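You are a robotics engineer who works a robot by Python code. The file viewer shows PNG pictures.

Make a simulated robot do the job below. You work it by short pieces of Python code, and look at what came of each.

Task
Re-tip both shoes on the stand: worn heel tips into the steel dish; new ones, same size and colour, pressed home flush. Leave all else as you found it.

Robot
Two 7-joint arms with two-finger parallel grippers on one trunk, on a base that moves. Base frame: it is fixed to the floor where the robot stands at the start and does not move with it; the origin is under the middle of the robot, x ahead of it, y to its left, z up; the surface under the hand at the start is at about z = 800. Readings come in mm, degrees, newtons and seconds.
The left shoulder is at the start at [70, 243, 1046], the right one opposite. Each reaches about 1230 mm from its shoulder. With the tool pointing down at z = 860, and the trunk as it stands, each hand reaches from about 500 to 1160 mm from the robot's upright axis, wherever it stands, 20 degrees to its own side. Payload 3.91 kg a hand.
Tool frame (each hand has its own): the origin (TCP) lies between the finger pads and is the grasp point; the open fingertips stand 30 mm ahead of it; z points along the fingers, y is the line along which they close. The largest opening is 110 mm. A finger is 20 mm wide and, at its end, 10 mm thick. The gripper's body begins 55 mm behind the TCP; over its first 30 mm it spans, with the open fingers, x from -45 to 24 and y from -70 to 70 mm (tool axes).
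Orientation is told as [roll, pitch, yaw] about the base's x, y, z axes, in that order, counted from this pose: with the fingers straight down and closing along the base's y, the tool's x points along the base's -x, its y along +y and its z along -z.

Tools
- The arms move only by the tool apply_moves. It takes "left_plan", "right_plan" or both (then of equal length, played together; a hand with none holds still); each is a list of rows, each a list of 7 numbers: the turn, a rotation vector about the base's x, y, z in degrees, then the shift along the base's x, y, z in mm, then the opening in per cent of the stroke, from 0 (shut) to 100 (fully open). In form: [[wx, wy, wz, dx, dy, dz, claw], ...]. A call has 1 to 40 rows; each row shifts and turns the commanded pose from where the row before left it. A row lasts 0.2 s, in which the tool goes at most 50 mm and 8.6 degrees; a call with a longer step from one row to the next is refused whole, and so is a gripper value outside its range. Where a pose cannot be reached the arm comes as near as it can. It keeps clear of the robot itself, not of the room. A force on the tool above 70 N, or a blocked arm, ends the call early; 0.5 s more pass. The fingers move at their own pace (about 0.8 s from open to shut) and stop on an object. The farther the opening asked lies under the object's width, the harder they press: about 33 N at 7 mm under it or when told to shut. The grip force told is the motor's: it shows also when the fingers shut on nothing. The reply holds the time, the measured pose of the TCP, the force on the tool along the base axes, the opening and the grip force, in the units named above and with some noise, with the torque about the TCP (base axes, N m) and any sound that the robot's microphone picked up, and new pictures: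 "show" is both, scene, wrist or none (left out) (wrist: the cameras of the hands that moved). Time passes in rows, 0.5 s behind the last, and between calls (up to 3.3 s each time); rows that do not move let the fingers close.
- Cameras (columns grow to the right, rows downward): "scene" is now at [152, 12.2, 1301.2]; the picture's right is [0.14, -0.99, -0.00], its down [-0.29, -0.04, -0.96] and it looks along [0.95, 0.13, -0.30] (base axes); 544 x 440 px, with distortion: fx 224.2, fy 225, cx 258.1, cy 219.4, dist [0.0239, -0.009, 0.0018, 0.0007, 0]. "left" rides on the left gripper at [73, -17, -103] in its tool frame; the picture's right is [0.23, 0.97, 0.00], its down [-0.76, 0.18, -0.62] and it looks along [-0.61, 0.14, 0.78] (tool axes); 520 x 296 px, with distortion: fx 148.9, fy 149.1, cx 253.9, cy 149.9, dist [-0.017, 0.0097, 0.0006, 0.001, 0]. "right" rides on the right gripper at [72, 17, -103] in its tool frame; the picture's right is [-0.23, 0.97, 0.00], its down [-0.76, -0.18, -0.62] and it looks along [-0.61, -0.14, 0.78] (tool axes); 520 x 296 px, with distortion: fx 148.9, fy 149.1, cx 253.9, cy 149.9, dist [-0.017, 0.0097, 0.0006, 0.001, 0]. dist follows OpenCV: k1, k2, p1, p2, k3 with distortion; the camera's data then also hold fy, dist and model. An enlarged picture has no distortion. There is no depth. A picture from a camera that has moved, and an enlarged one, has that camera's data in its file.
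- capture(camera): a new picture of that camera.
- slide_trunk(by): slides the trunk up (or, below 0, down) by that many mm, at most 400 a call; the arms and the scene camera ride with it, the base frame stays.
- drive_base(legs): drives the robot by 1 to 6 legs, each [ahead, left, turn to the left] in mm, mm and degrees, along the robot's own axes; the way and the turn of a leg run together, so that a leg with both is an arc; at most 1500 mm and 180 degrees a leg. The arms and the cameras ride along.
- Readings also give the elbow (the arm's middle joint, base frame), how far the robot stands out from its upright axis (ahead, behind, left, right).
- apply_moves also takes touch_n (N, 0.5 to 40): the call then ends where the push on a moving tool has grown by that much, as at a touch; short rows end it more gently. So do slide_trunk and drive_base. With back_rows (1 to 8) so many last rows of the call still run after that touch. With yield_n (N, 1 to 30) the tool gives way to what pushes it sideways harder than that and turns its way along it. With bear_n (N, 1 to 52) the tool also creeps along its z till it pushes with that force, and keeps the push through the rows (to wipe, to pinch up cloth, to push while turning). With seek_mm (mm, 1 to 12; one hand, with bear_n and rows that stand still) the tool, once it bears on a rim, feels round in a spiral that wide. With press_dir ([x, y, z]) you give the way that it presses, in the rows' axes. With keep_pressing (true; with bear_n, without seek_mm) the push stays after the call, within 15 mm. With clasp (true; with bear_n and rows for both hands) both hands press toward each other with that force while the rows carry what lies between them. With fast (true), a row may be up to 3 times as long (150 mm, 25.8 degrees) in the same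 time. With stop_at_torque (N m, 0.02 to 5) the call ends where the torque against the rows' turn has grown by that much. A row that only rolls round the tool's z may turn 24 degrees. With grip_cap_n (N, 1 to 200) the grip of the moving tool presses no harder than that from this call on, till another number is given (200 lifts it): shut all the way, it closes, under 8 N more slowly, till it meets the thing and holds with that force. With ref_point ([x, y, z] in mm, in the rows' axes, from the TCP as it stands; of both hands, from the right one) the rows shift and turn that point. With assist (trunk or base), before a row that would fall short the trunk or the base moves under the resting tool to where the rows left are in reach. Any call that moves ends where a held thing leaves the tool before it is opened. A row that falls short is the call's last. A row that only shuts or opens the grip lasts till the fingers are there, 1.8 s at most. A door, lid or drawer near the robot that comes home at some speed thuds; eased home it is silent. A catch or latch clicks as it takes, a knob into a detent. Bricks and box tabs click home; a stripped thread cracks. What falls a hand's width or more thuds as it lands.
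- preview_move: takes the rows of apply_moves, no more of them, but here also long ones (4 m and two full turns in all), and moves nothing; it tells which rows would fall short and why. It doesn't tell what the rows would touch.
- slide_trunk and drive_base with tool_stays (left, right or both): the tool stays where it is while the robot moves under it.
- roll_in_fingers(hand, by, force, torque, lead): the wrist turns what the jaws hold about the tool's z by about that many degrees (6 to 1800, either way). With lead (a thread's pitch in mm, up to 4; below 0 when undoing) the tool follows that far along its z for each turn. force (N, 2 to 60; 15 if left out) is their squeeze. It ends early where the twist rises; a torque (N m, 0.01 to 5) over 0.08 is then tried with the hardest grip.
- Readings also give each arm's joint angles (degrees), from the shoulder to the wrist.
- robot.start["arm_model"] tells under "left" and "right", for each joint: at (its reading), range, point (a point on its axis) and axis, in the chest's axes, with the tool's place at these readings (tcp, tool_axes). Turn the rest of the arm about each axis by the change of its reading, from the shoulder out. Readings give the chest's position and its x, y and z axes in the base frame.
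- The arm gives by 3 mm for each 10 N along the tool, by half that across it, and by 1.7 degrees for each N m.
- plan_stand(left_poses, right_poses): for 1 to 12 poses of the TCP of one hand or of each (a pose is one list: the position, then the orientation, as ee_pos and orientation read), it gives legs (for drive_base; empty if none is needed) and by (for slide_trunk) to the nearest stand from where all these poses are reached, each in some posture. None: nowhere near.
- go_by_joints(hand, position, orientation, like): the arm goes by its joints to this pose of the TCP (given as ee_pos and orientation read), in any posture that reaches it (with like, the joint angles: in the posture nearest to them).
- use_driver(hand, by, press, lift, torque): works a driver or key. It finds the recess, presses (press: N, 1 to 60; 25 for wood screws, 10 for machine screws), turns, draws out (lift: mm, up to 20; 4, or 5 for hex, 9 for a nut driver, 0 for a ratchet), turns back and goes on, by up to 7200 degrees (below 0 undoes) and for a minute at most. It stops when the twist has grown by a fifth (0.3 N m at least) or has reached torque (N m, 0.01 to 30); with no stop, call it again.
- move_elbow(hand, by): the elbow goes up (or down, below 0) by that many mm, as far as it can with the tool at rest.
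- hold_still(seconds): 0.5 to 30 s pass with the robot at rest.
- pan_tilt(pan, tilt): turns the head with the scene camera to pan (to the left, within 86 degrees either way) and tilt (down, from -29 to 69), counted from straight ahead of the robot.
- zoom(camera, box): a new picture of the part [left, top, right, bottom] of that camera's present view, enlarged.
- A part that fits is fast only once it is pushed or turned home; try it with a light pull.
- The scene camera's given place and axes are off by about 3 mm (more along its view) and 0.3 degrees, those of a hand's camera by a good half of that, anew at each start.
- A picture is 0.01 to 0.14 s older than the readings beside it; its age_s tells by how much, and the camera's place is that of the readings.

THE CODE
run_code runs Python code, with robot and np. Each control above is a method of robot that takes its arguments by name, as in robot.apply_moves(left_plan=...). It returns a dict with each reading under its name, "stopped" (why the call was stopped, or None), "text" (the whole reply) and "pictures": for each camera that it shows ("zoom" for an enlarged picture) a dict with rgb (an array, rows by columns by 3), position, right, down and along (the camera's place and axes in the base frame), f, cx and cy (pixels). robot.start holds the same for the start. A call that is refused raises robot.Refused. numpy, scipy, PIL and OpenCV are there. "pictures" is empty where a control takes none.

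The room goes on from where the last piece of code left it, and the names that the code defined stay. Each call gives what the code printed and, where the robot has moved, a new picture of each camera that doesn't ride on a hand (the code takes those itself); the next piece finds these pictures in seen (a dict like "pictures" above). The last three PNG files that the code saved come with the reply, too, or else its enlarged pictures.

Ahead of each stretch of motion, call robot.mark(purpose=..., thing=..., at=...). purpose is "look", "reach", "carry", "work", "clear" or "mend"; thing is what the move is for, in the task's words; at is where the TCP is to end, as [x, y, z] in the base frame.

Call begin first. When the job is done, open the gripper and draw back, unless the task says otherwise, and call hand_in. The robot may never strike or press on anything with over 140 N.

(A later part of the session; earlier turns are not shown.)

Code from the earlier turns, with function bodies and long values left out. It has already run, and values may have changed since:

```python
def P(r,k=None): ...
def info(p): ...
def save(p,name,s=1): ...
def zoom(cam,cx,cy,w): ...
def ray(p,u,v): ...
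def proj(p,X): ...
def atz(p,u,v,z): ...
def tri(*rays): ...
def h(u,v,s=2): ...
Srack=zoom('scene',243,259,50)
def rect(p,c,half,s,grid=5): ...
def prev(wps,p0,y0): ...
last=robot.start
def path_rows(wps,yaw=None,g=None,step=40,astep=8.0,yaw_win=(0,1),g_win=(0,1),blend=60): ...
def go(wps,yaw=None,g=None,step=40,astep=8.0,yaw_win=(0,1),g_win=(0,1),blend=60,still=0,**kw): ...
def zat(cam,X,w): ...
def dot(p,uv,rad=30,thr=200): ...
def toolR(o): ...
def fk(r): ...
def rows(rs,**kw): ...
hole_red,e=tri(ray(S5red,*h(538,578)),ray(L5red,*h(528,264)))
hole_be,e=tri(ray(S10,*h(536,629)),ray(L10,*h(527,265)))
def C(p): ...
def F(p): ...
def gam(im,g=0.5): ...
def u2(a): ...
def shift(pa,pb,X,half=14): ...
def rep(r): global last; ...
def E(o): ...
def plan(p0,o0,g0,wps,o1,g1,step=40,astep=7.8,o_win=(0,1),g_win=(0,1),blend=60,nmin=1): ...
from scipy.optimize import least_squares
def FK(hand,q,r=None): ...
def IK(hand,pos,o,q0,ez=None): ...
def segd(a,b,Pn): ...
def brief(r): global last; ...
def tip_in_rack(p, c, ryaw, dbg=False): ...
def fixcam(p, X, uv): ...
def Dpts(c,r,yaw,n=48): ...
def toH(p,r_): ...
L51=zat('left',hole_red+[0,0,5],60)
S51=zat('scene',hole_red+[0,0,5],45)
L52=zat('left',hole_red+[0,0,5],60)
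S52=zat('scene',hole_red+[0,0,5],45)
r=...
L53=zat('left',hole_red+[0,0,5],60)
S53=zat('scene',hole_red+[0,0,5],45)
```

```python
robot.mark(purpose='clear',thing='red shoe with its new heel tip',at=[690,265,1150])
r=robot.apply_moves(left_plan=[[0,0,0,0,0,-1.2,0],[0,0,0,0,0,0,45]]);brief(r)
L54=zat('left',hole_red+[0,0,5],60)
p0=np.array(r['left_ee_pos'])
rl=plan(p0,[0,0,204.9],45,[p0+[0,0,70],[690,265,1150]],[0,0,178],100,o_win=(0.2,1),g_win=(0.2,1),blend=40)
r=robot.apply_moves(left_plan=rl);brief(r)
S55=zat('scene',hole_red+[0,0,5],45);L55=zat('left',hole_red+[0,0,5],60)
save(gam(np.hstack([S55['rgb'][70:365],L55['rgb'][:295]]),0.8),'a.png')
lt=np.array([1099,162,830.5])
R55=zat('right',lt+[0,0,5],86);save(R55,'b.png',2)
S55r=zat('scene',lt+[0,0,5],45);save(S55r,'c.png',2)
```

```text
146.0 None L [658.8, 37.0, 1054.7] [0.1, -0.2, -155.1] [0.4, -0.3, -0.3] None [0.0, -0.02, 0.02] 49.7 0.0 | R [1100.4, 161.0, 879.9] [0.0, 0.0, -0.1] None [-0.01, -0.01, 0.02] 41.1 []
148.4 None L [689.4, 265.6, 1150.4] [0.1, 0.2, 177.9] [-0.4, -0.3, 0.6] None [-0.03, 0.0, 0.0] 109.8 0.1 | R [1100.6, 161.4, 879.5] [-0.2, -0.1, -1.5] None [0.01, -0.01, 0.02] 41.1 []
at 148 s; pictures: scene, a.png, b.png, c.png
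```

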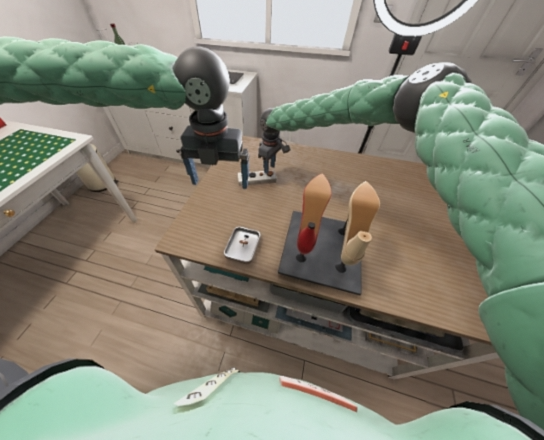

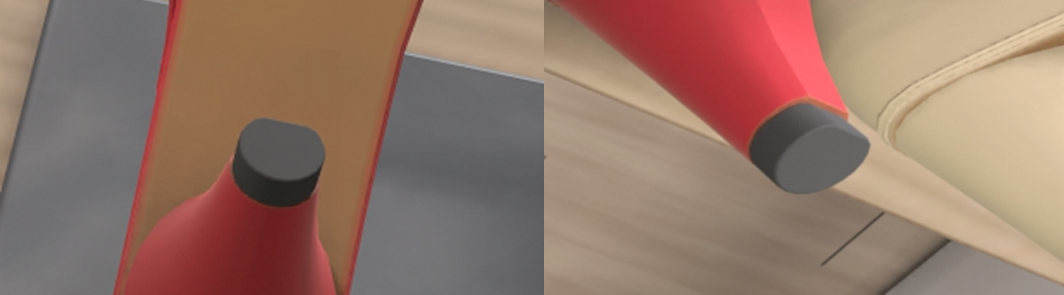

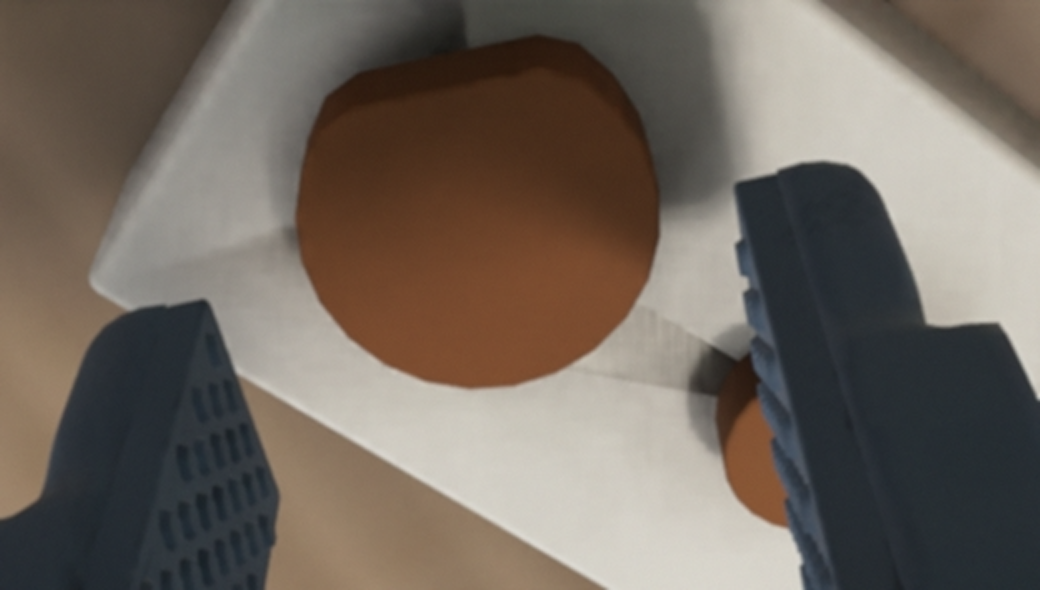

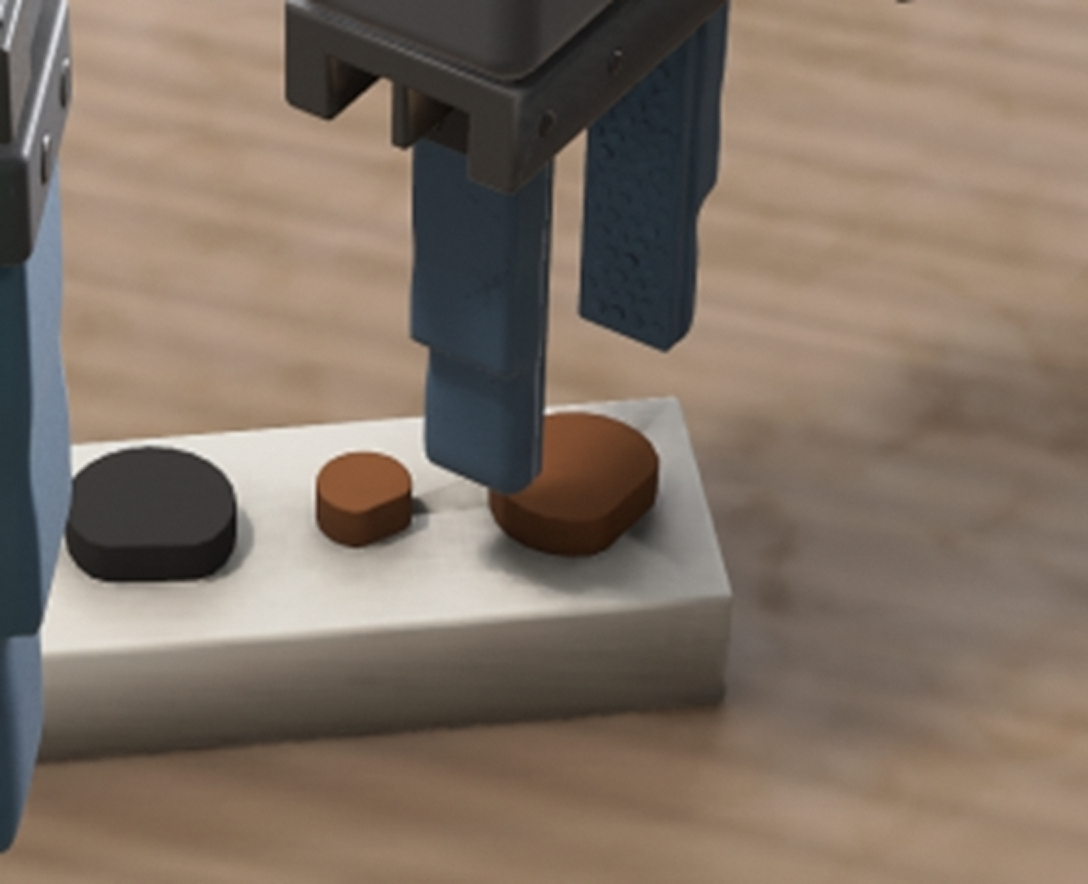

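```python
fa=tri(ray(S55r,*h(666,352)),ray(R55,*h(205,299)));fa2=tri(ray(S55r,*h(581,316)),ray(R55,*h(279,494)));fb=tri(ray(S55r,*h(540,472)),ray(R55,*h(735,183)))
print(fa,fa2,fb,np.linalg.norm(fa[0]-fb[0]),np.linalg.norm(fa[0]-fa2[0]))
zf=np.mean([fa[0][2],fa2[0][2],fb[0][2]])
A,A2,B=[atz(R55,*h(*u),zf) for u in ((205,299),(279,494),(735,183))]
m=(A+B)/2+(A2-A)/2;print('finger centre',m,'yaw',np.degrees(np.arctan2(*(B-A)[[1,0]]))-90)
FcR=C(R55).T@(m-R55['position'])
def FR(p): return p['position']+C(p)@FcR
print('rack corner',tri(ray(S55r,*h(677,397)),ray(R55,*h(89,286))))
print('flat bottom corners',tri(ray(S55r,*h(607,548)),ray(R55,*h(540,35))),tri(ray(S55r,*h(655,503)),ray(R55,*h(358,73))))
print('flat top corner',tri(ray(S55r,*h(607,517)),ray(R55,*h(540,68))))
save(gam(rect(R55,[m[0],m[1],830.0],25,14),0.7),'a.png')
```

```text
(array([1115.92,  140.59,  844.39]), [0.06, 0.06]) (array([1125.08,  157.41,  844.94]), [0.5, 0.5]) (array([1076.09,  162.01,  846.83]), [0.1, 0.1]) 45.29857793146029 19.157760759149802
finger centre [1100.77  160.22  845.39] yaw 60.150770838629626
rack corner (array([1135.12,  137.9 ,  819.1 ]), [0.07, 0.07])
flat bottom corners (array([1084.64,  149.04,  822.99]), [0.02, 0.02]) (array([1099.19,  140.63,  822.3 ]), [0.14, 0.14])
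flat top corner (array([1085.11,  149.36,  829.89]), [0.06, 0.06])
at 148 s; pictures: a.png
```

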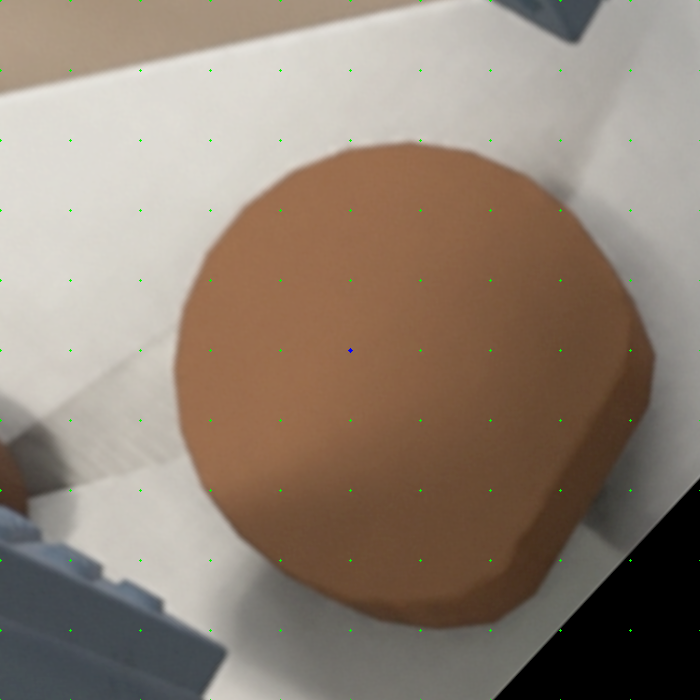

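```python
lt=np.array([1099.1,156.2,830.7]);dl=lt+[0,0,-6.4]-m;print(dl)
robot.mark(purpose='reach',thing='new large brown heel tip',at=[1099,157,858])
r=robot.apply_moves(right_plan=[[0,0,-0.2,float(dl[0]*.5),float(dl[1]*.5),-4,36]]*2+[[0,0,0,0,0,float((dl[2]+8)*w),36] for w in (.45,.35,.2,0)]);rep(r)
R56=zat('right',lt,86);save(R56,'b.png',2)
S56=zat('scene',lt,45);save(S56,'c.png',2);f=FR(R56);print(f)
save(gam(np.hstack([rect(R56,[f[0],f[1],830.7],25,12),rect(R56,f,30,10)]),0.7),'a.png')
```

```text
[ -1.67  -4.02 -21.09]
{'stopped': None, 't': 149.9, 'left_ee_pos': [687.3, 265.9, 1150.3], 'left_orientation': [0.1, 0.2, 178.0], 'left_force': [0.1, 0.2, 1.0], 'left_torque': [0.01, -0.02, 0.02], 'left_opening': 109.8, 'left_gripper_force': 0.1, 'left_joint angles': [104.0, 49.1, -95.3, 134.4, -80.6, 87.4, 82.8], 'left_elbow': [589.4, 757.1, 1362.7], 'chest position': [162.9, 132.3, 1272.6]}
{'right_ee_pos': [1097.1, 157.9, 859.0], 'right_orientation': [0.3, 0.5, 59.9], 'right_force': [-0.4, -1.1, -0.4], 'right_torque': [0.01, -0.02, 0.03], 'right_opening': 41.1, 'right_gripper_force': 0.0, 'right_joint angles': [92.2, 7.7, -122.8, 60.9, 109.0, -63.3, -11.8], 'right_elbow': [758.3, -153.0, 1274.1]}
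  > right joints allow a turn about the tool's z of: [190.0, -160.0]
[1098.07  156.39  825.03]
at 150 s; pictures: scene, b.png, c.png, a.png
```

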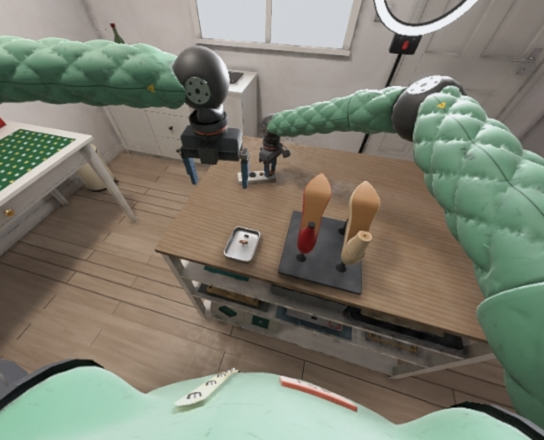

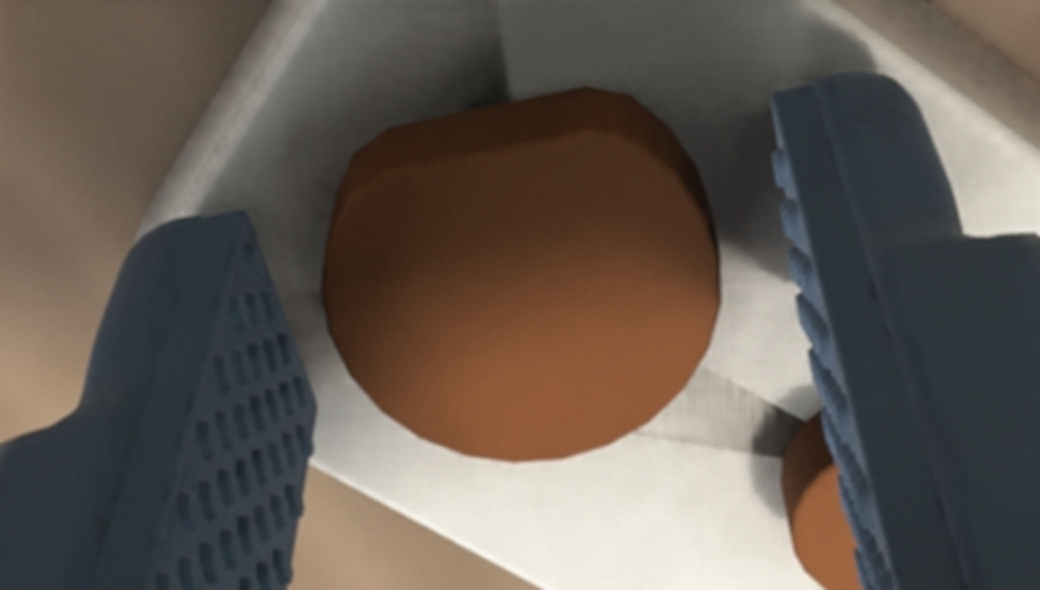

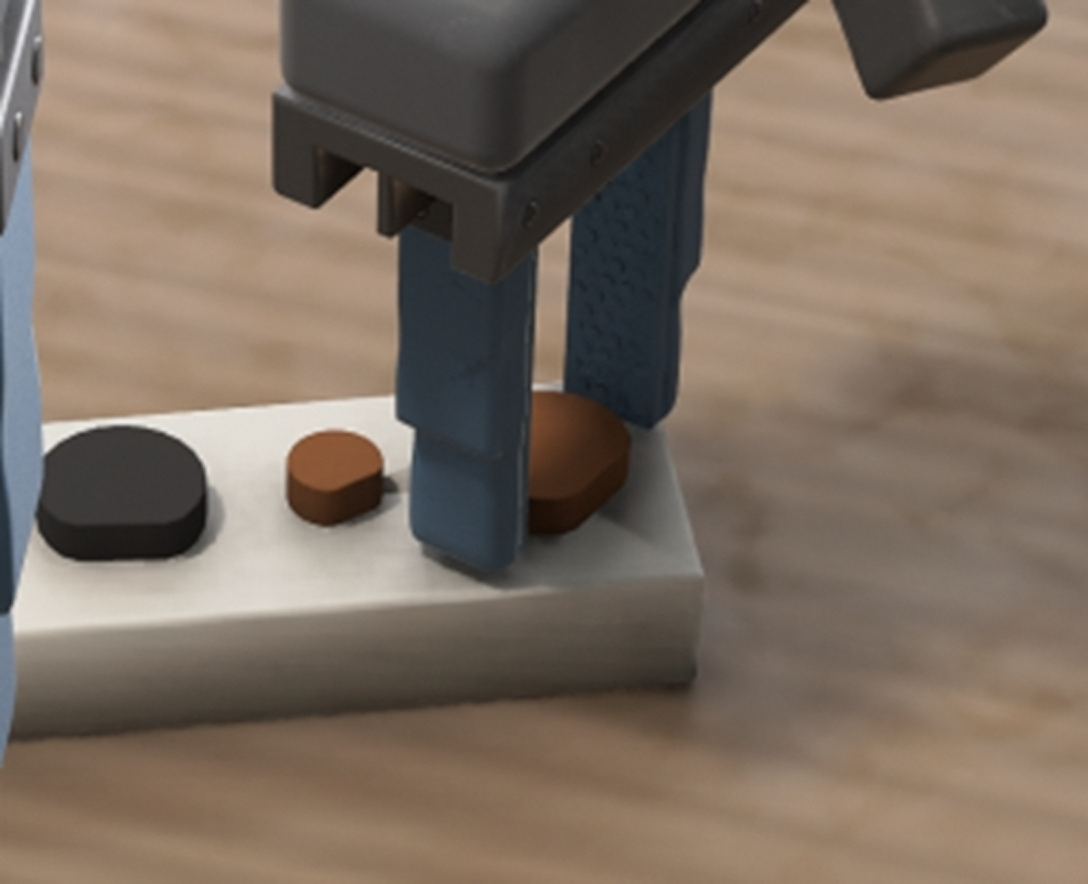

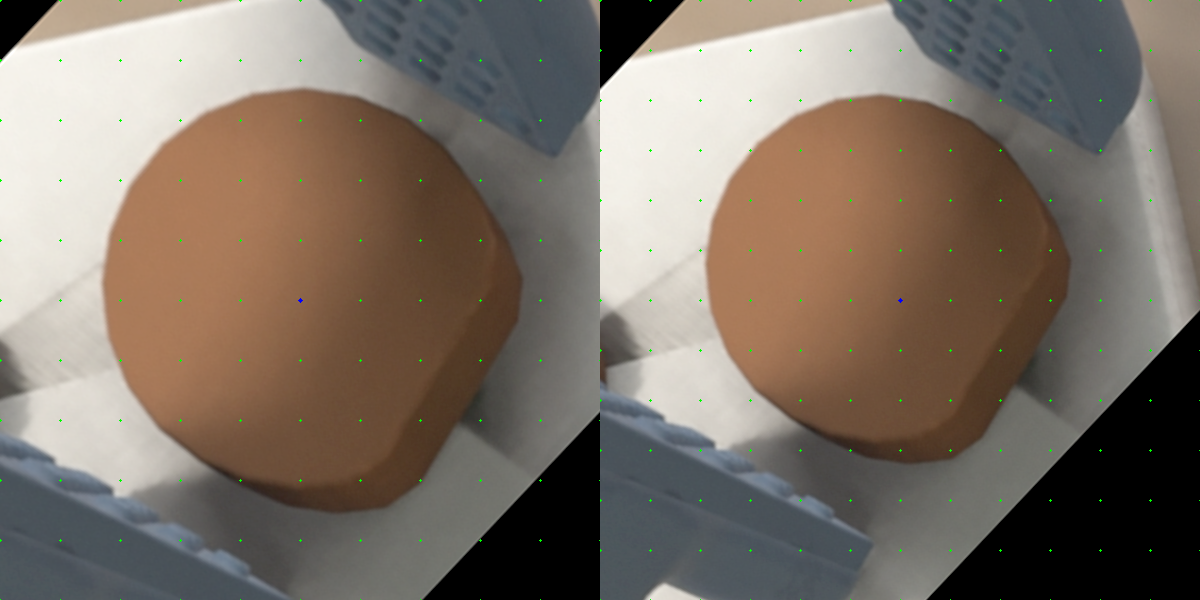

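```python
def briefR(r):
    global last;last=r
    print(r['t'],r['stopped'],'R',r['right_ee_pos'],r['right_orientation'],r['right_force'],r.get('right_mean force'),r['right_torque'],r['right_opening'],r['right_gripper_force'],r['right_elbow'],[l for l in r['text'].split('\n') if 'heard' in l])
r=robot.apply_moves(right_plan=[[0,0,0,1.1,-0.2,-0.5,36],[0,0,0,0,0,0,32],[0,0,0,0,0,0,32],[0,0,0,0,0,0,0],[0,0,0,0,0,0,0]],grip_cap_n=3);briefR(r)
R57=zat('right',lt,86)
r=robot.apply_moves(right_plan=[[0,0,0,0,0,0,0]]*2,grip_cap_n=12);briefR(r)
R58=zat('right',lt,86)
robot.mark(purpose='carry',thing='new large brown heel tip to the beige shoe',at=[640,-94,1086])
r=robot.apply_moves(right_plan=[[0,0,0,0,0,1.5,0]]*3);briefR(r)
R59=zat('right',lt,86)
save(gam(np.hstack([rect(p,[*FR(p)[:2],830.7],40,5,0) for p in (R57,R58,R59)]),0.7),'a.png')
S59=zat('scene',lt,45);save(S59,'c.png',2)
```

```text
151.7 None R [1099.3, 158.1, 858.8] [0.2, 0.6, 59.9] [0.1, -0.1, 0.4] [0.07, 0.19, 0.04] [0.03, 0.02, -0.04] 31.3 3.4 [758.3, -153.0, 1274.1] []
152.2 None R [1099.7, 157.9, 858.5] [0.3, 0.7, 59.9] [-1.4, -0.5, 0.5] [-0.49, 0.21, 0.42] [0.0, 0.01, 0.01] 30.9 11.6 [759.3, -158.4, 1273.8] []
153.1 None R [1098.2, 158.2, 863.3] [0.3, 0.6, 59.9] [0.1, 0.3, -0.2] None [0.0, -0.03, 0.01] 30.9 11.0 [760.3, -156.6, 1278.7] []
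at 153 s; pictures: scene, a.png, c.png
```

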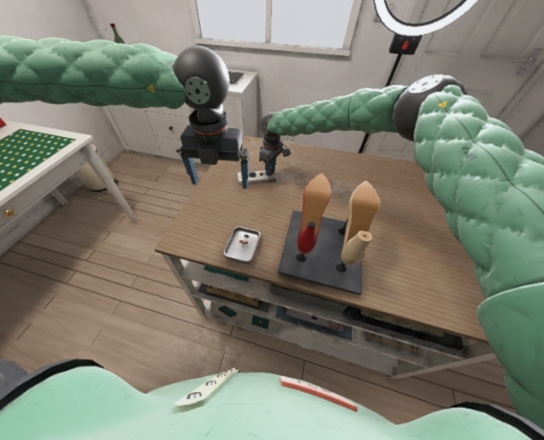

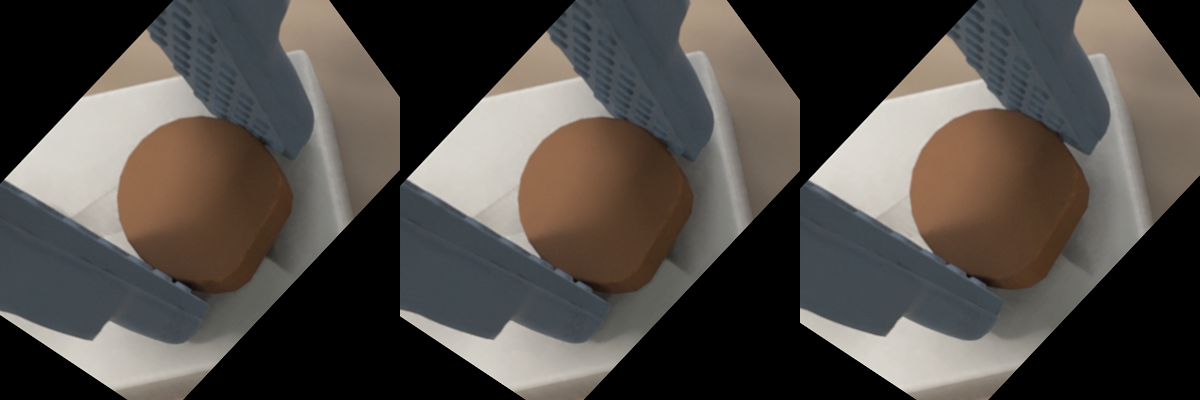

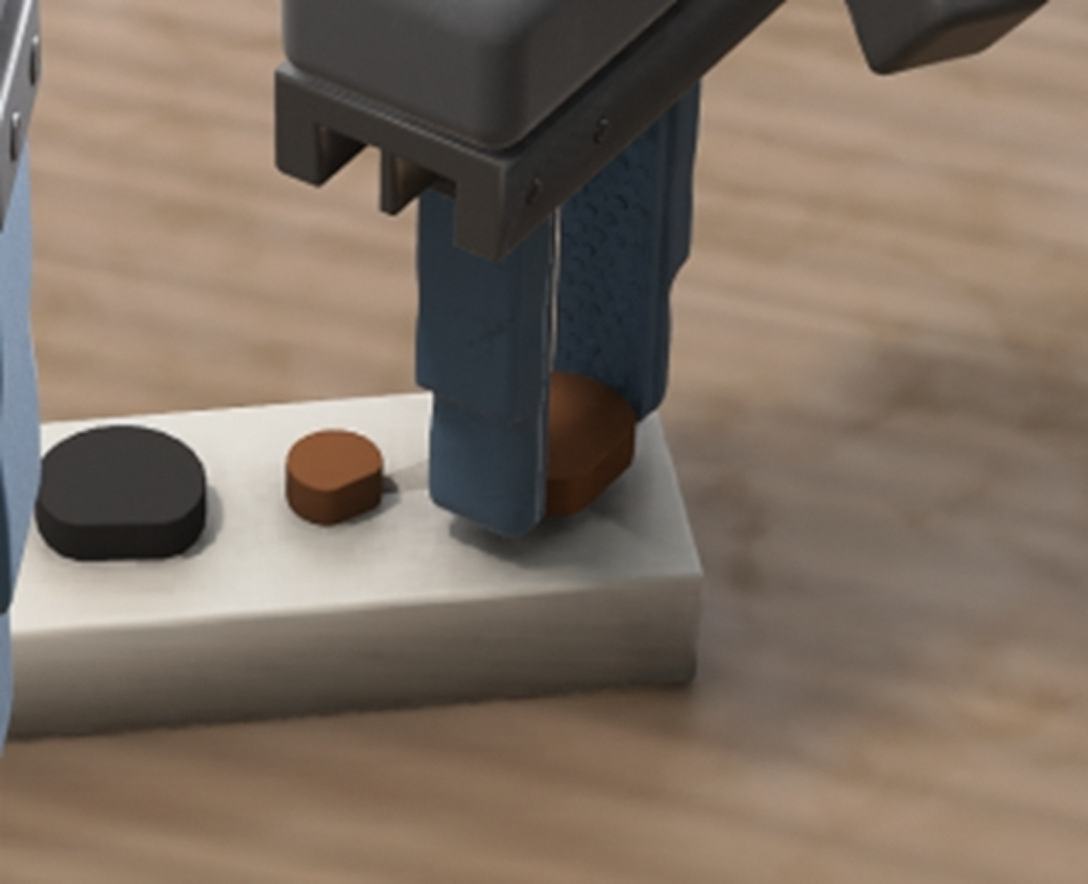

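```python
r=robot.apply_moves(right_plan=[[0,0,0,0,0,z,0] for z in (3,4,5,7,9)]);briefR(r)
assert not r['stopped']
p=P(robot.capture(camera='right'));R60=zat('right',FR(p),86);S60=zat('scene',FR(p),45)
rr=plan(r['right_ee_pos'],r['right_orientation'],0,[[1085,145,1112],[640,-94.5,1110],[640,-94.5,1086]],[0,0,169.3],0,o_win=(0.1,0.95),blend=80)
pv=robot.preview_move(right_plan=rr)['text'];print(len(rr),pv);assert 'every' in pv
r=robot.apply_moves(right_plan=rr,grip_cap_n=200);briefR(r);print(r['right_joint angles'])
R61=zat('right',hole_be+[0,0,18],100);S61=zat('scene',hole_be+[0,0,15],45);L61=zat('left',hole_be+[0,0,18],60)
f=FR(R61);print(f)
save(gam(np.hstack([rect(R61,f+[0,0,7],30,10),rect(R61,hole_be,30,10)]),0.8),'a.png')
save(L61,'b.png',2);save(S61,'c.png',2)
```

```text
154.6 None R [1099.8, 158.9, 890.9] [0.3, 0.7, 59.9] [-0.1, -0.2, -0.3] None [0.04, -0.01, -0.04] 30.9 11.9 [757.8, -161.1, 1295.9] []
20 every row is in reach
159.7 None R [639.8, -95.5, 1085.1] [-0.5, -0.3, 169.1] [-0.9, -0.8, -0.6] None [0.01, 0.0, 0.0] 30.3 30.9 [494.9, -565.9, 1393.8] []
[116.9, 60.0, -119.0, 142.0, 93.9, -75.9, -90.9]
[ 640.59  -95.92 1052.53]
at 160 s; pictures: scene, a.png, b.png, c.png
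```

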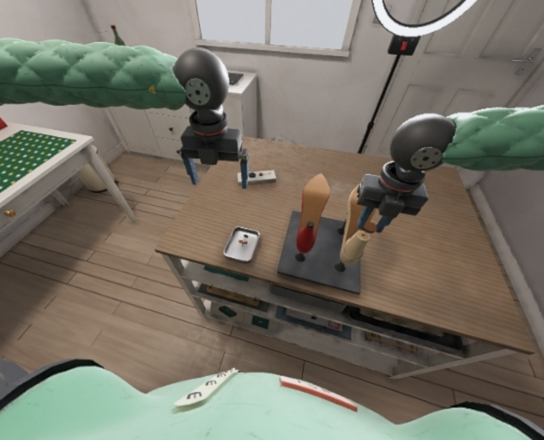

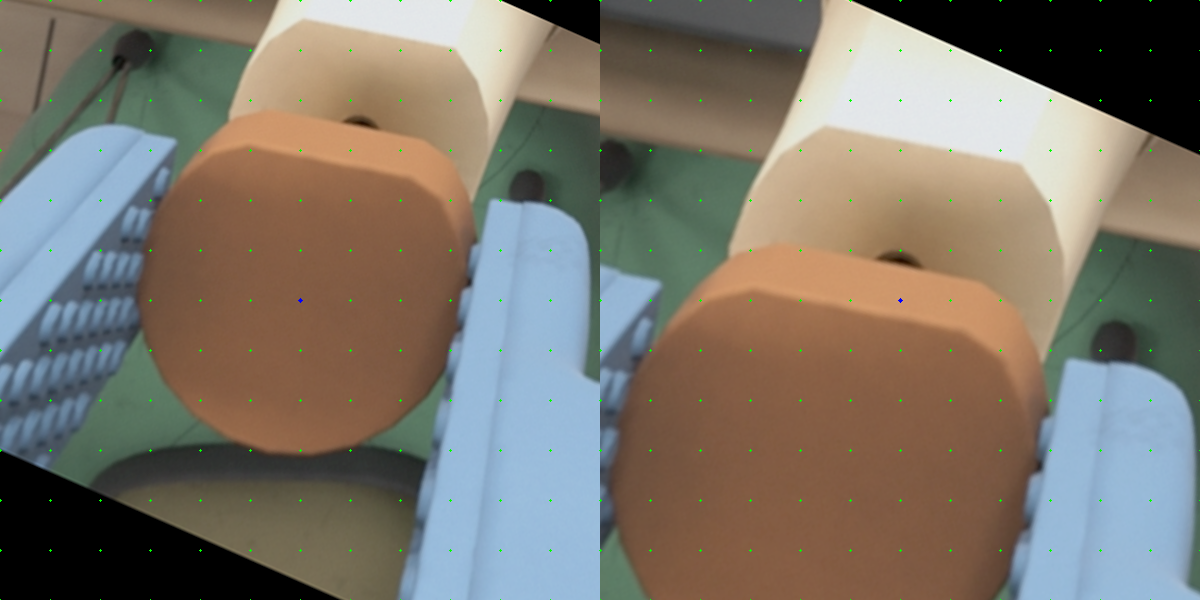

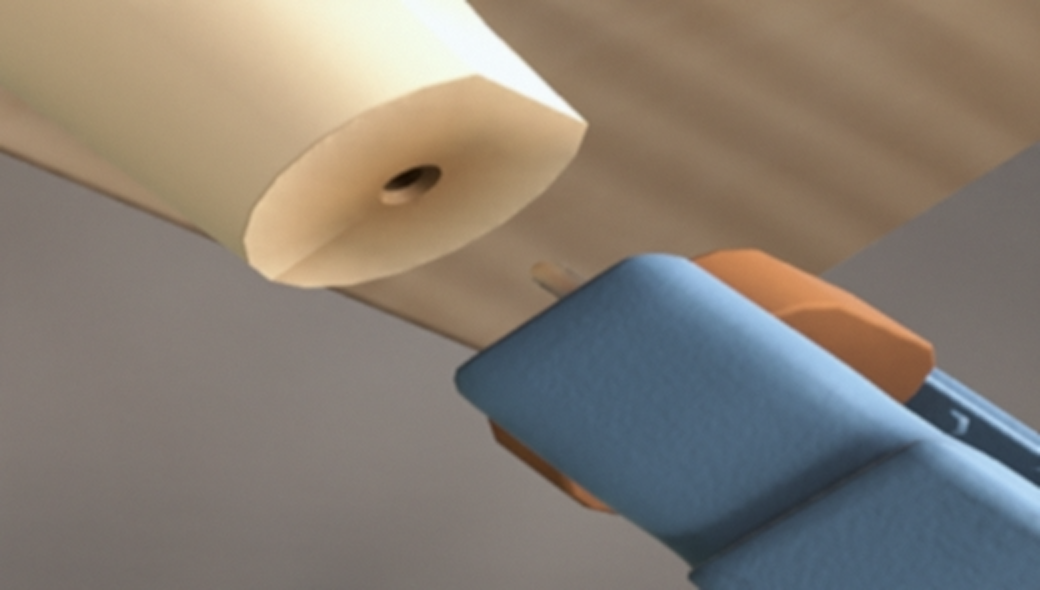

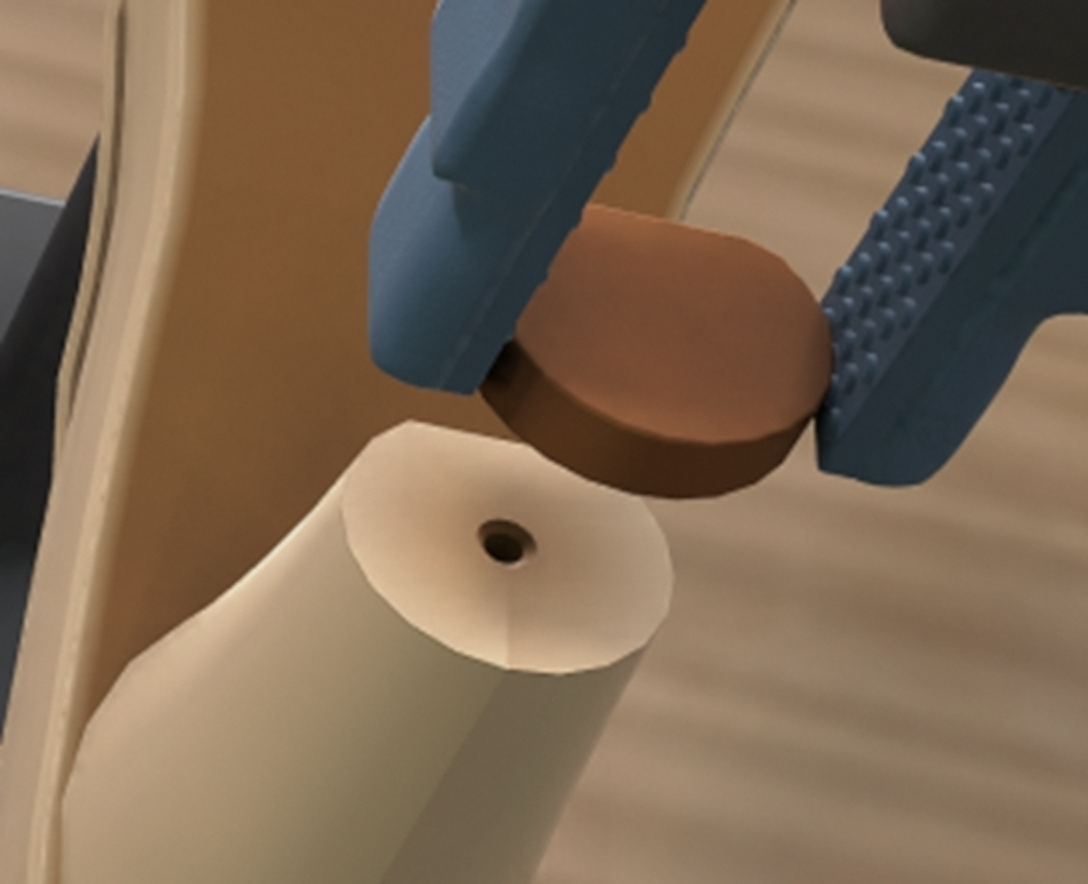

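```python
Hb=np.array([641.46,-94.3,1021.68])
print(tri(ray(S61,*h(508,543)),ray(L61,*h(410,185)),ray(R61,*proj(R61,Hb))))
Sc=fixcam(S61,Hb,h(508,543));Lc=fixcam(L61,Hb,h(410,185))
# fit the top circle in the scene view
pts=[(516,340),(560,392),(610,420),(660,438),(720,443),(770,433),(810,410),(832,372),(829,325),(800,280)]
uR=proj(R61,[641.6,-96.2,1059.5])
def res(z):
    c=atz(R61,*uR,z[0]);return [np.linalg.norm(atz(Sc,*h(*u),z[0])-c)-z[1] for u in pts]
s=least_squares(res,[1059.5,16.2]);topb=atz(R61,*uR,s.x[0]);print(s.x,np.round(s.fun,2),topb,topb-Hb)
o,d=ray(Lc,*h(537,270));peb=o+d*(topb[1]-o[1])/d[1];print('pin end',peb,peb-topb,peb-Hb)
```

```text
(array([ 640.34,  -95.56, 1020.97]), [1.76, 1.14, 1.65])
[1059.36   15.44] [ 0.18  0.41  0.03 -0.   -0.27 -0.38 -0.18  0.05  0.21 -0.05] [ 641.54  -96.15 1059.36] [ 0.08 -1.85 37.68]
pin end [ 641.29  -96.15 1036.03] [ -0.25   0.   -23.33] [-0.17 -1.85 14.35]
at 160 s; pictures: none, as the robot has not moved
```

```python
topHR=C(R61).T@(topb-R61['position'])
w=(E([0.1,0.3,169.1])*E(last['right_orientation']).inv()).as_rotvec(degrees=True)
r=robot.apply_moves(right_plan=[[*map(float,w/2),0.05,0.95,-4.5,0]]*2+[[0,0,0,0,0,-2.2,0],[0,0,0,0,0,-1,0],[0,0,0,0,0,0,0]],ref_point=[0,0,-46]);briefR(r)
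R62=zat('right',hole_be+[0,0,12],100);S62=zat('scene',hole_be+[0,0,10],45);L62=zat('left',hole_be+[0,0,10],60)
tb=R62['position']+C(R62)@topHR;print(tb)
save(gam(np.hstack([rect(R62,tb,30,10),rect(R62,Hb,30,10)]),0.8),'a.png')
save(L62,'b.png',2);save(S62,'c.png',2)
```

```text
160.9 None R [639.1, -93.4, 1074.3] [0.1, 0.3, 169.1] [-0.6, 0.4, -0.4] None [-0.01, -0.02, -0.01] 30.3 31.2 [504.7, -561.2, 1398.4] []
[ 641.01  -93.54 1046.72]
at 161 s; pictures: scene, a.png, b.png, c.png
```

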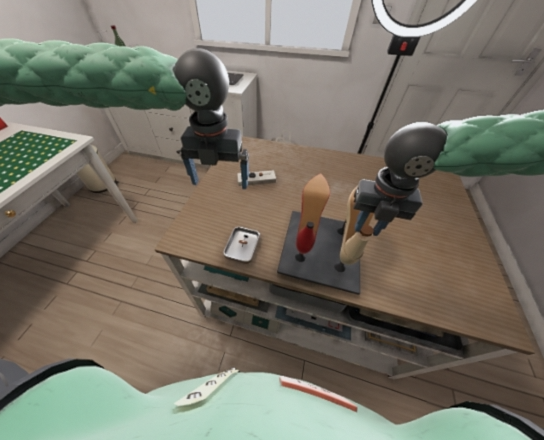

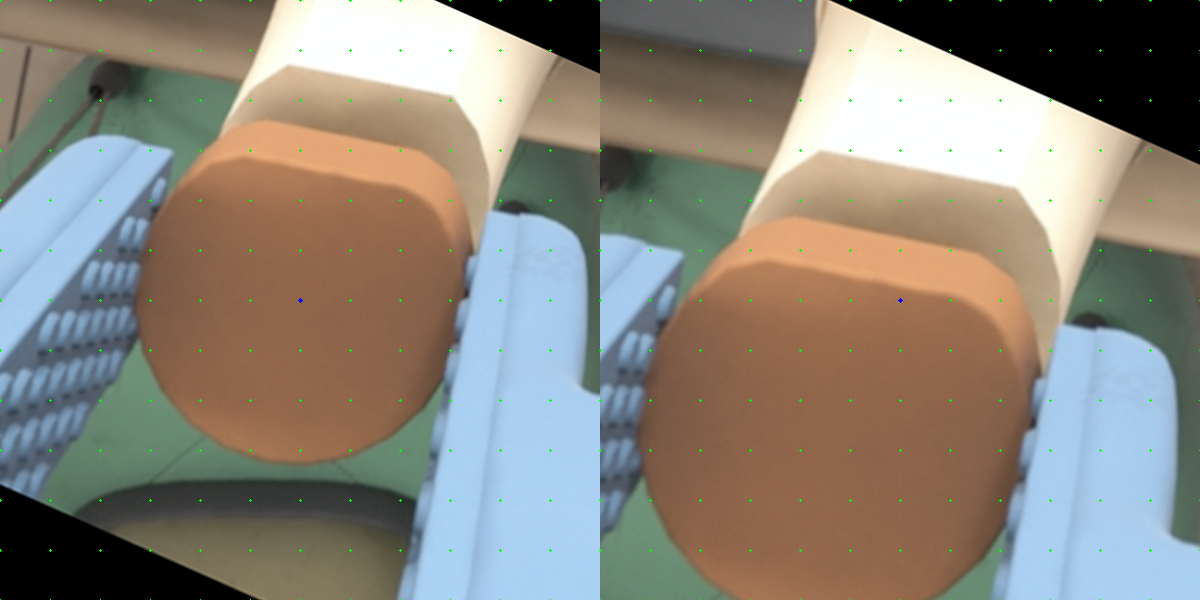

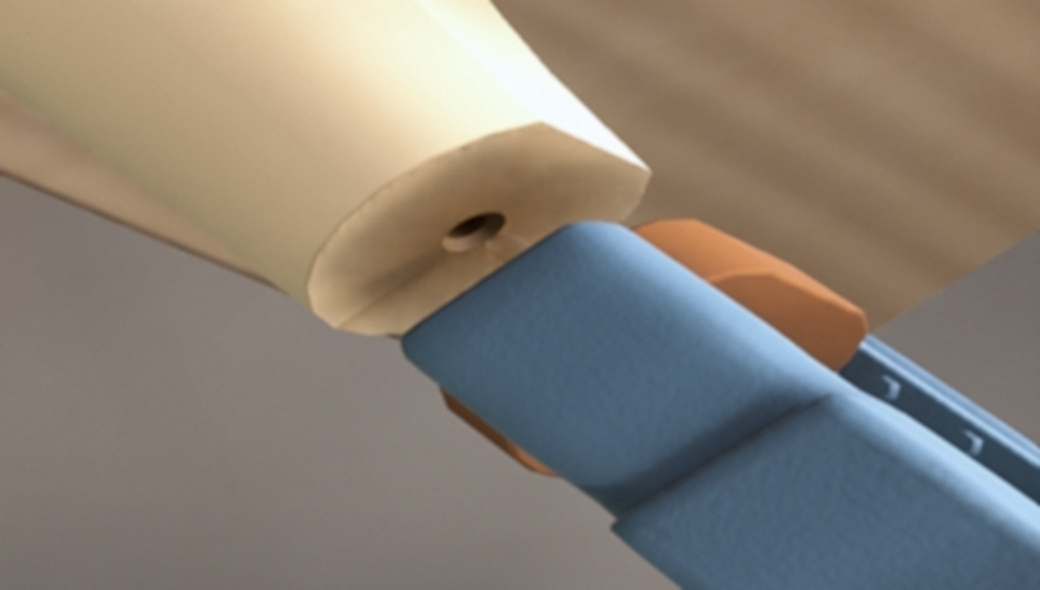

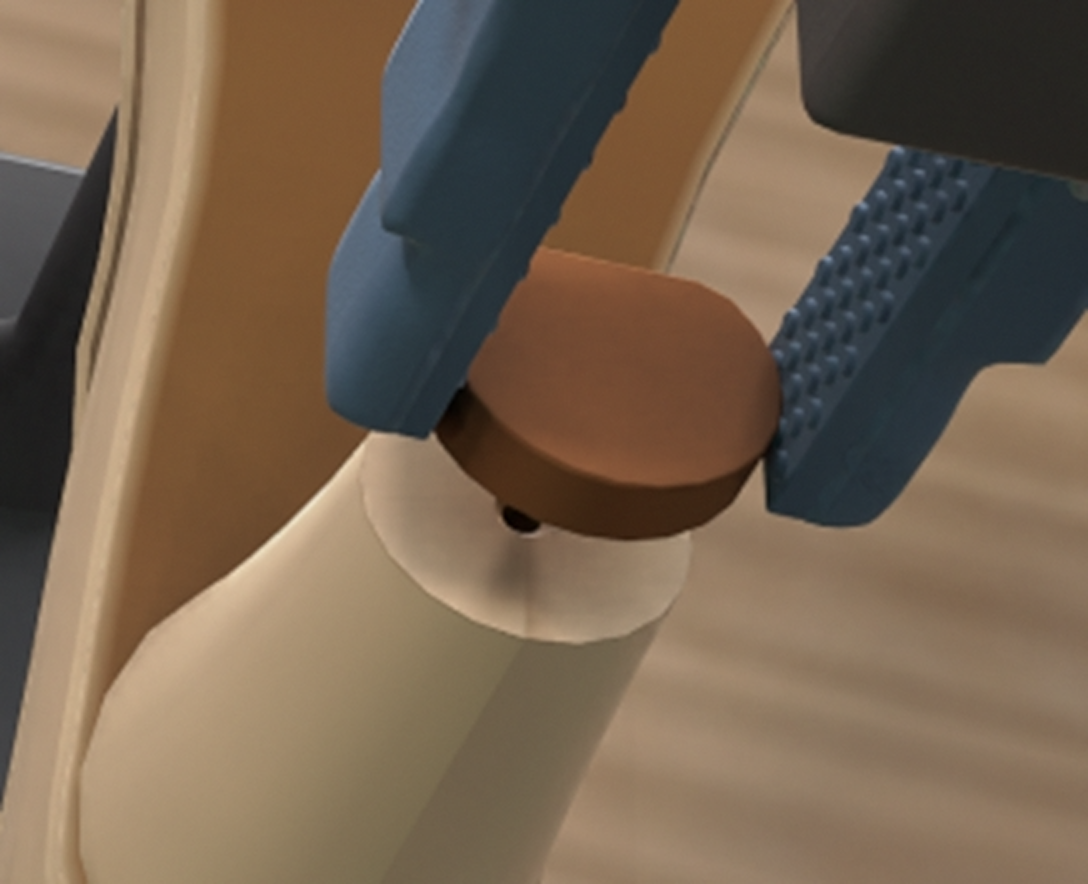

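```python
robot.mark(purpose='work',thing='press the new large brown heel tip home in the beige shoe',at=[639.3,-93.5,1056])
z0=last['right_ee_pos'][2]
r=robot.apply_moves(right_plan=[[0,0,0,0,0,-1,0]]+[[0,0,0,0,0,-1.5,0]]*6,touch_n=6);briefR(r)
L63=zat('left',hole_be+[0,0,10],60)
if z0-r['right_ee_pos'][2]>7:
    for dz in (5,3,3,2.5,2,2):
        f=np.array(last['right_force']);s=np.clip(0.15*f[:2],-0.5,0.5)
        r=robot.apply_moves(right_plan=[[0,0,0,float(s[0]/3),float(s[1]/3),-dz/3,0]]*3);briefR(r)
        if r['stopped'] or r['right_force'][2]>20: break
R64=zat('right',hole_be+[0,0,5],86);S64=zat('scene',hole_be+[0,0,5],45);L64=zat('left',hole_be+[0,0,5],60)
save(R64,'a.png',2);save(L64,'b.png',2);save(S64,'c.png',2)
```

```text
162.7 None R [639.1, -93.7, 1064.1] [0.1, 0.3, 169.2] [-1.6, 0.9, 3.6] None [0.09, 0.06, -0.02] 30.3 31.5 [502.8, -562.7, 1393.6] []
163.4 None R [638.7, -92.5, 1062.0] [0.2, 0.4, 169.3] [-0.4, -2.0, 10.7] None [-0.1, 0.05, -0.01] 30.3 31.4 [507.6, -555.6, 1391.0] []
164.5 None R [639.1, -92.5, 1058.9] [0.0, 0.3, 169.2] [-0.6, 1.8, 10.1] None [0.04, 0.02, -0.02] 30.3 31.2 [505.1, -559.3, 1386.1] ['heard: snap']
165.1 None R [639.3, -93.5, 1058.7] [0.1, 0.4, 169.2] [-1.2, -3.7, 16.4] None [-0.06, -0.05, -0.07] 30.3 31.1 [508.0, -559.9, 1387.7] []
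165.8 None R [639.2, -93.5, 1058.7] [0.1, 0.5, 169.2] [-1.1, -0.3, 21.5] None [0.02, 0.0, -0.05] 30.3 31.0 [507.3, -559.4, 1387.1] []
at 166 s; pictures: scene, a.png, b.png, c.png
```

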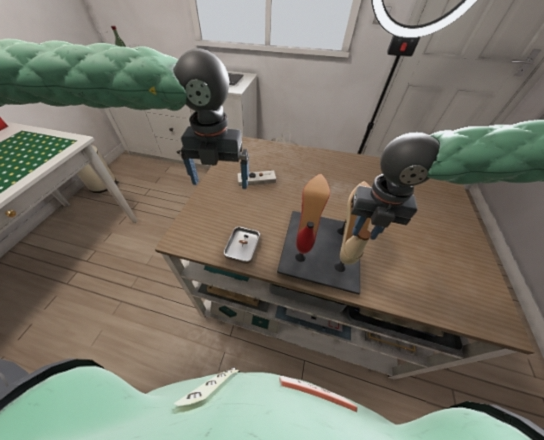

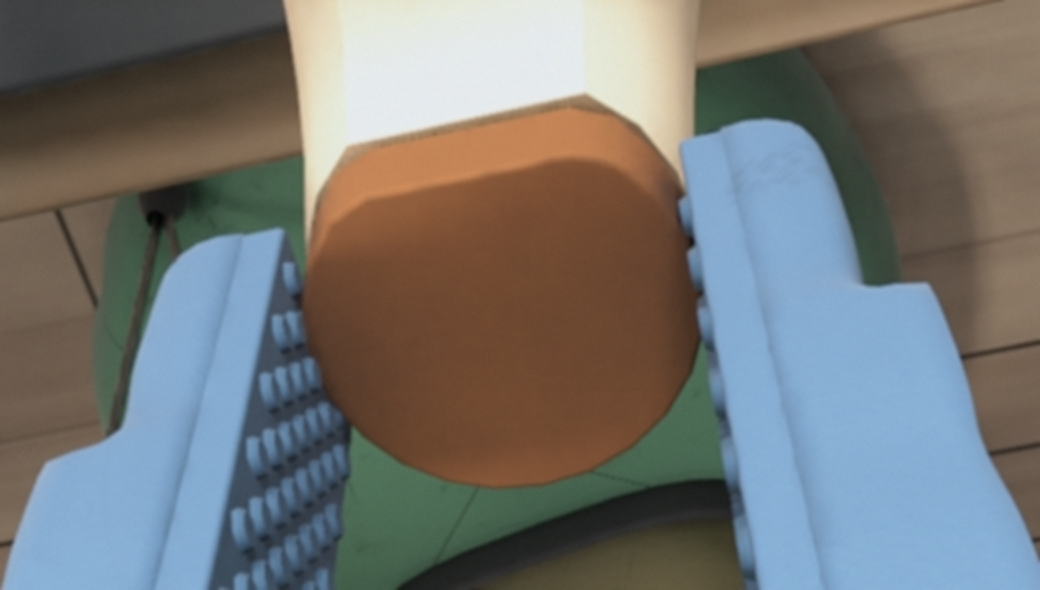

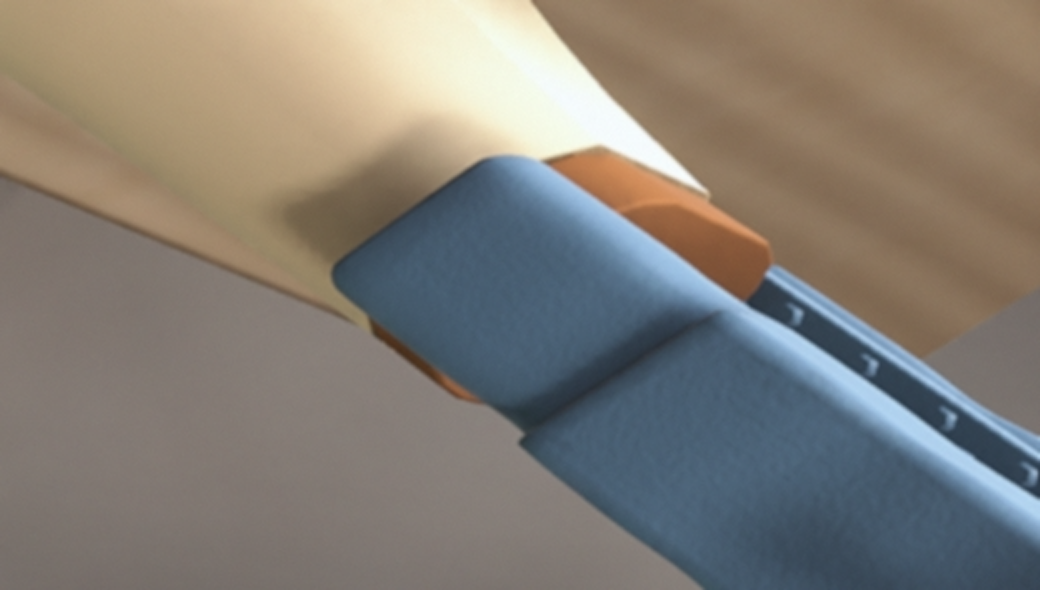

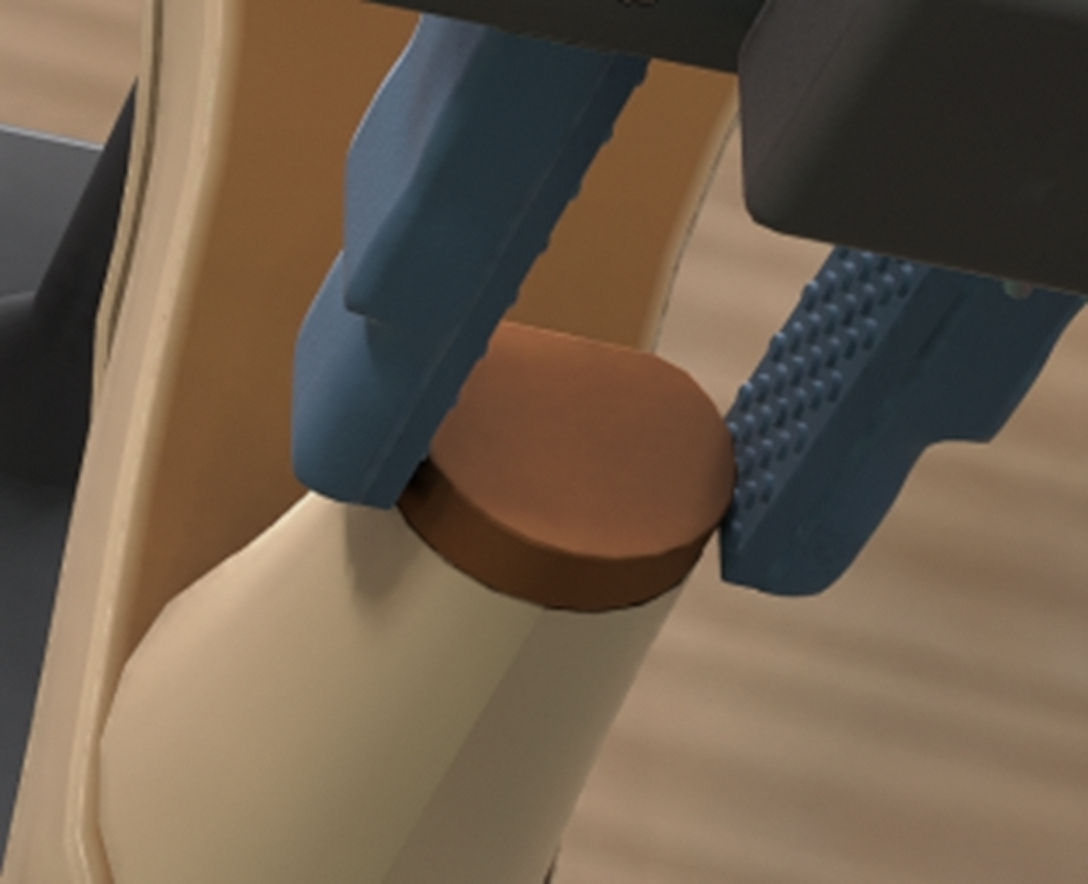

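```python
robot.mark(purpose='work',thing='check the new heel tip of the beige shoe with a light pull',at=[639.2,-93.5,1058.7])
zs_=last['right_ee_pos'][2]
r=robot.apply_moves(right_plan=[[0,0,0,0,0,2.3,0]]*3+[[0,0,0,0,0,0,0]]*2);briefR(r)
for i in range(3):
    fz=last['right_mean force'][2]
    if fz<-3.3: break
    r=robot.apply_moves(right_plan=[[0,0,0,0,0,float(np.clip((fz+4.5)*0.28,0.4,1.8)),0]]+[[0,0,0,0,0,0,0]]*2);briefR(r)
assert last['right_mean force'][2]<-3 and last['right_ee_pos'][2]-zs_<0.7
robot.mark(purpose='clear',thing='beige shoe with its new heel tip',at=[680,-320,1160])
r=robot.apply_moves(right_plan=[[0,0,0,0,0,-1.1,0],[0,0,0,0,0,0,55]]);briefR(r)
p0=np.array(r['right_ee_pos']);o=r['right_orientation']
rr=plan(p0,o,55,[p0+[3,0,70],[680,-320,1160]],o,100,g_win=(0.2,1),blend=40)
pv=robot.preview_move(right_plan=rr)['text'];print(pv);assert 'every' in pv
r=robot.apply_moves(right_plan=rr);briefR(r)
tl=[zat(c,X+[0,0,4],w)['rgb'][(73 if c=='scene' else 0):][:295,:520] for X in (hole_red,hole_be) for c,w in (('scene',45),('left',60))]
save(np.vstack([np.hstack(tl[:2]),np.hstack(tl[2:])]),'a.png')
save(zat('scene',[720,230,815],60),'b.png',1)
S70=zat('scene',[1085,219,820],60)
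save(np.hstack([rect(S70,[1085,219,830.5],100,3,10),rect(Srack,[1085,219,828.5],100,3,10)]),'c.png')
```

```text
166.9 None R [639.3, -93.5, 1058.6] [-0.2, 0.3, 169.2] [0.2, 4.0, 0.1] [-0.8, 2.51, 0.55] [0.11, -0.01, 0.07] 30.3 31.2 [507.3, -559.4, 1387.1] []
167.6 None R [639.3, -93.6, 1058.6] [-0.2, 0.3, 169.2] [0.0, 2.8, -3.1] [0.08, 2.88, -2.97] [0.13, 0.0, 0.0] 30.3 31.3 [508.7, -560.1, 1384.2] []
168.3 None R [639.2, -93.6, 1058.7] [-0.2, 0.4, 169.0] [1.5, 1.8, -5.5] [2.49, 3.5, -5.27] [-0.01, -0.12, 0.02] 30.3 30.9 [506.6, -561.3, 1384.5] []
169.0 None R [638.6, -93.5, 1058.5] [0.3, 0.5, 169.1] [0.4, -0.1, 0.2] None [0.0, 0.0, -0.02] 60.4 0.1 [505.3, -561.3, 1384.9] []
every row is in reach
171.2 None R [678.9, -320.0, 1158.9] [0.2, 0.4, 169.3] [0.0, 0.1, 0.4] None [-0.04, 0.01, 0.01] 110.1 0.0 [298.5, -649.4, 1308.6] []
at 171 s; pictures: scene, a.png, b.png, c.png
```

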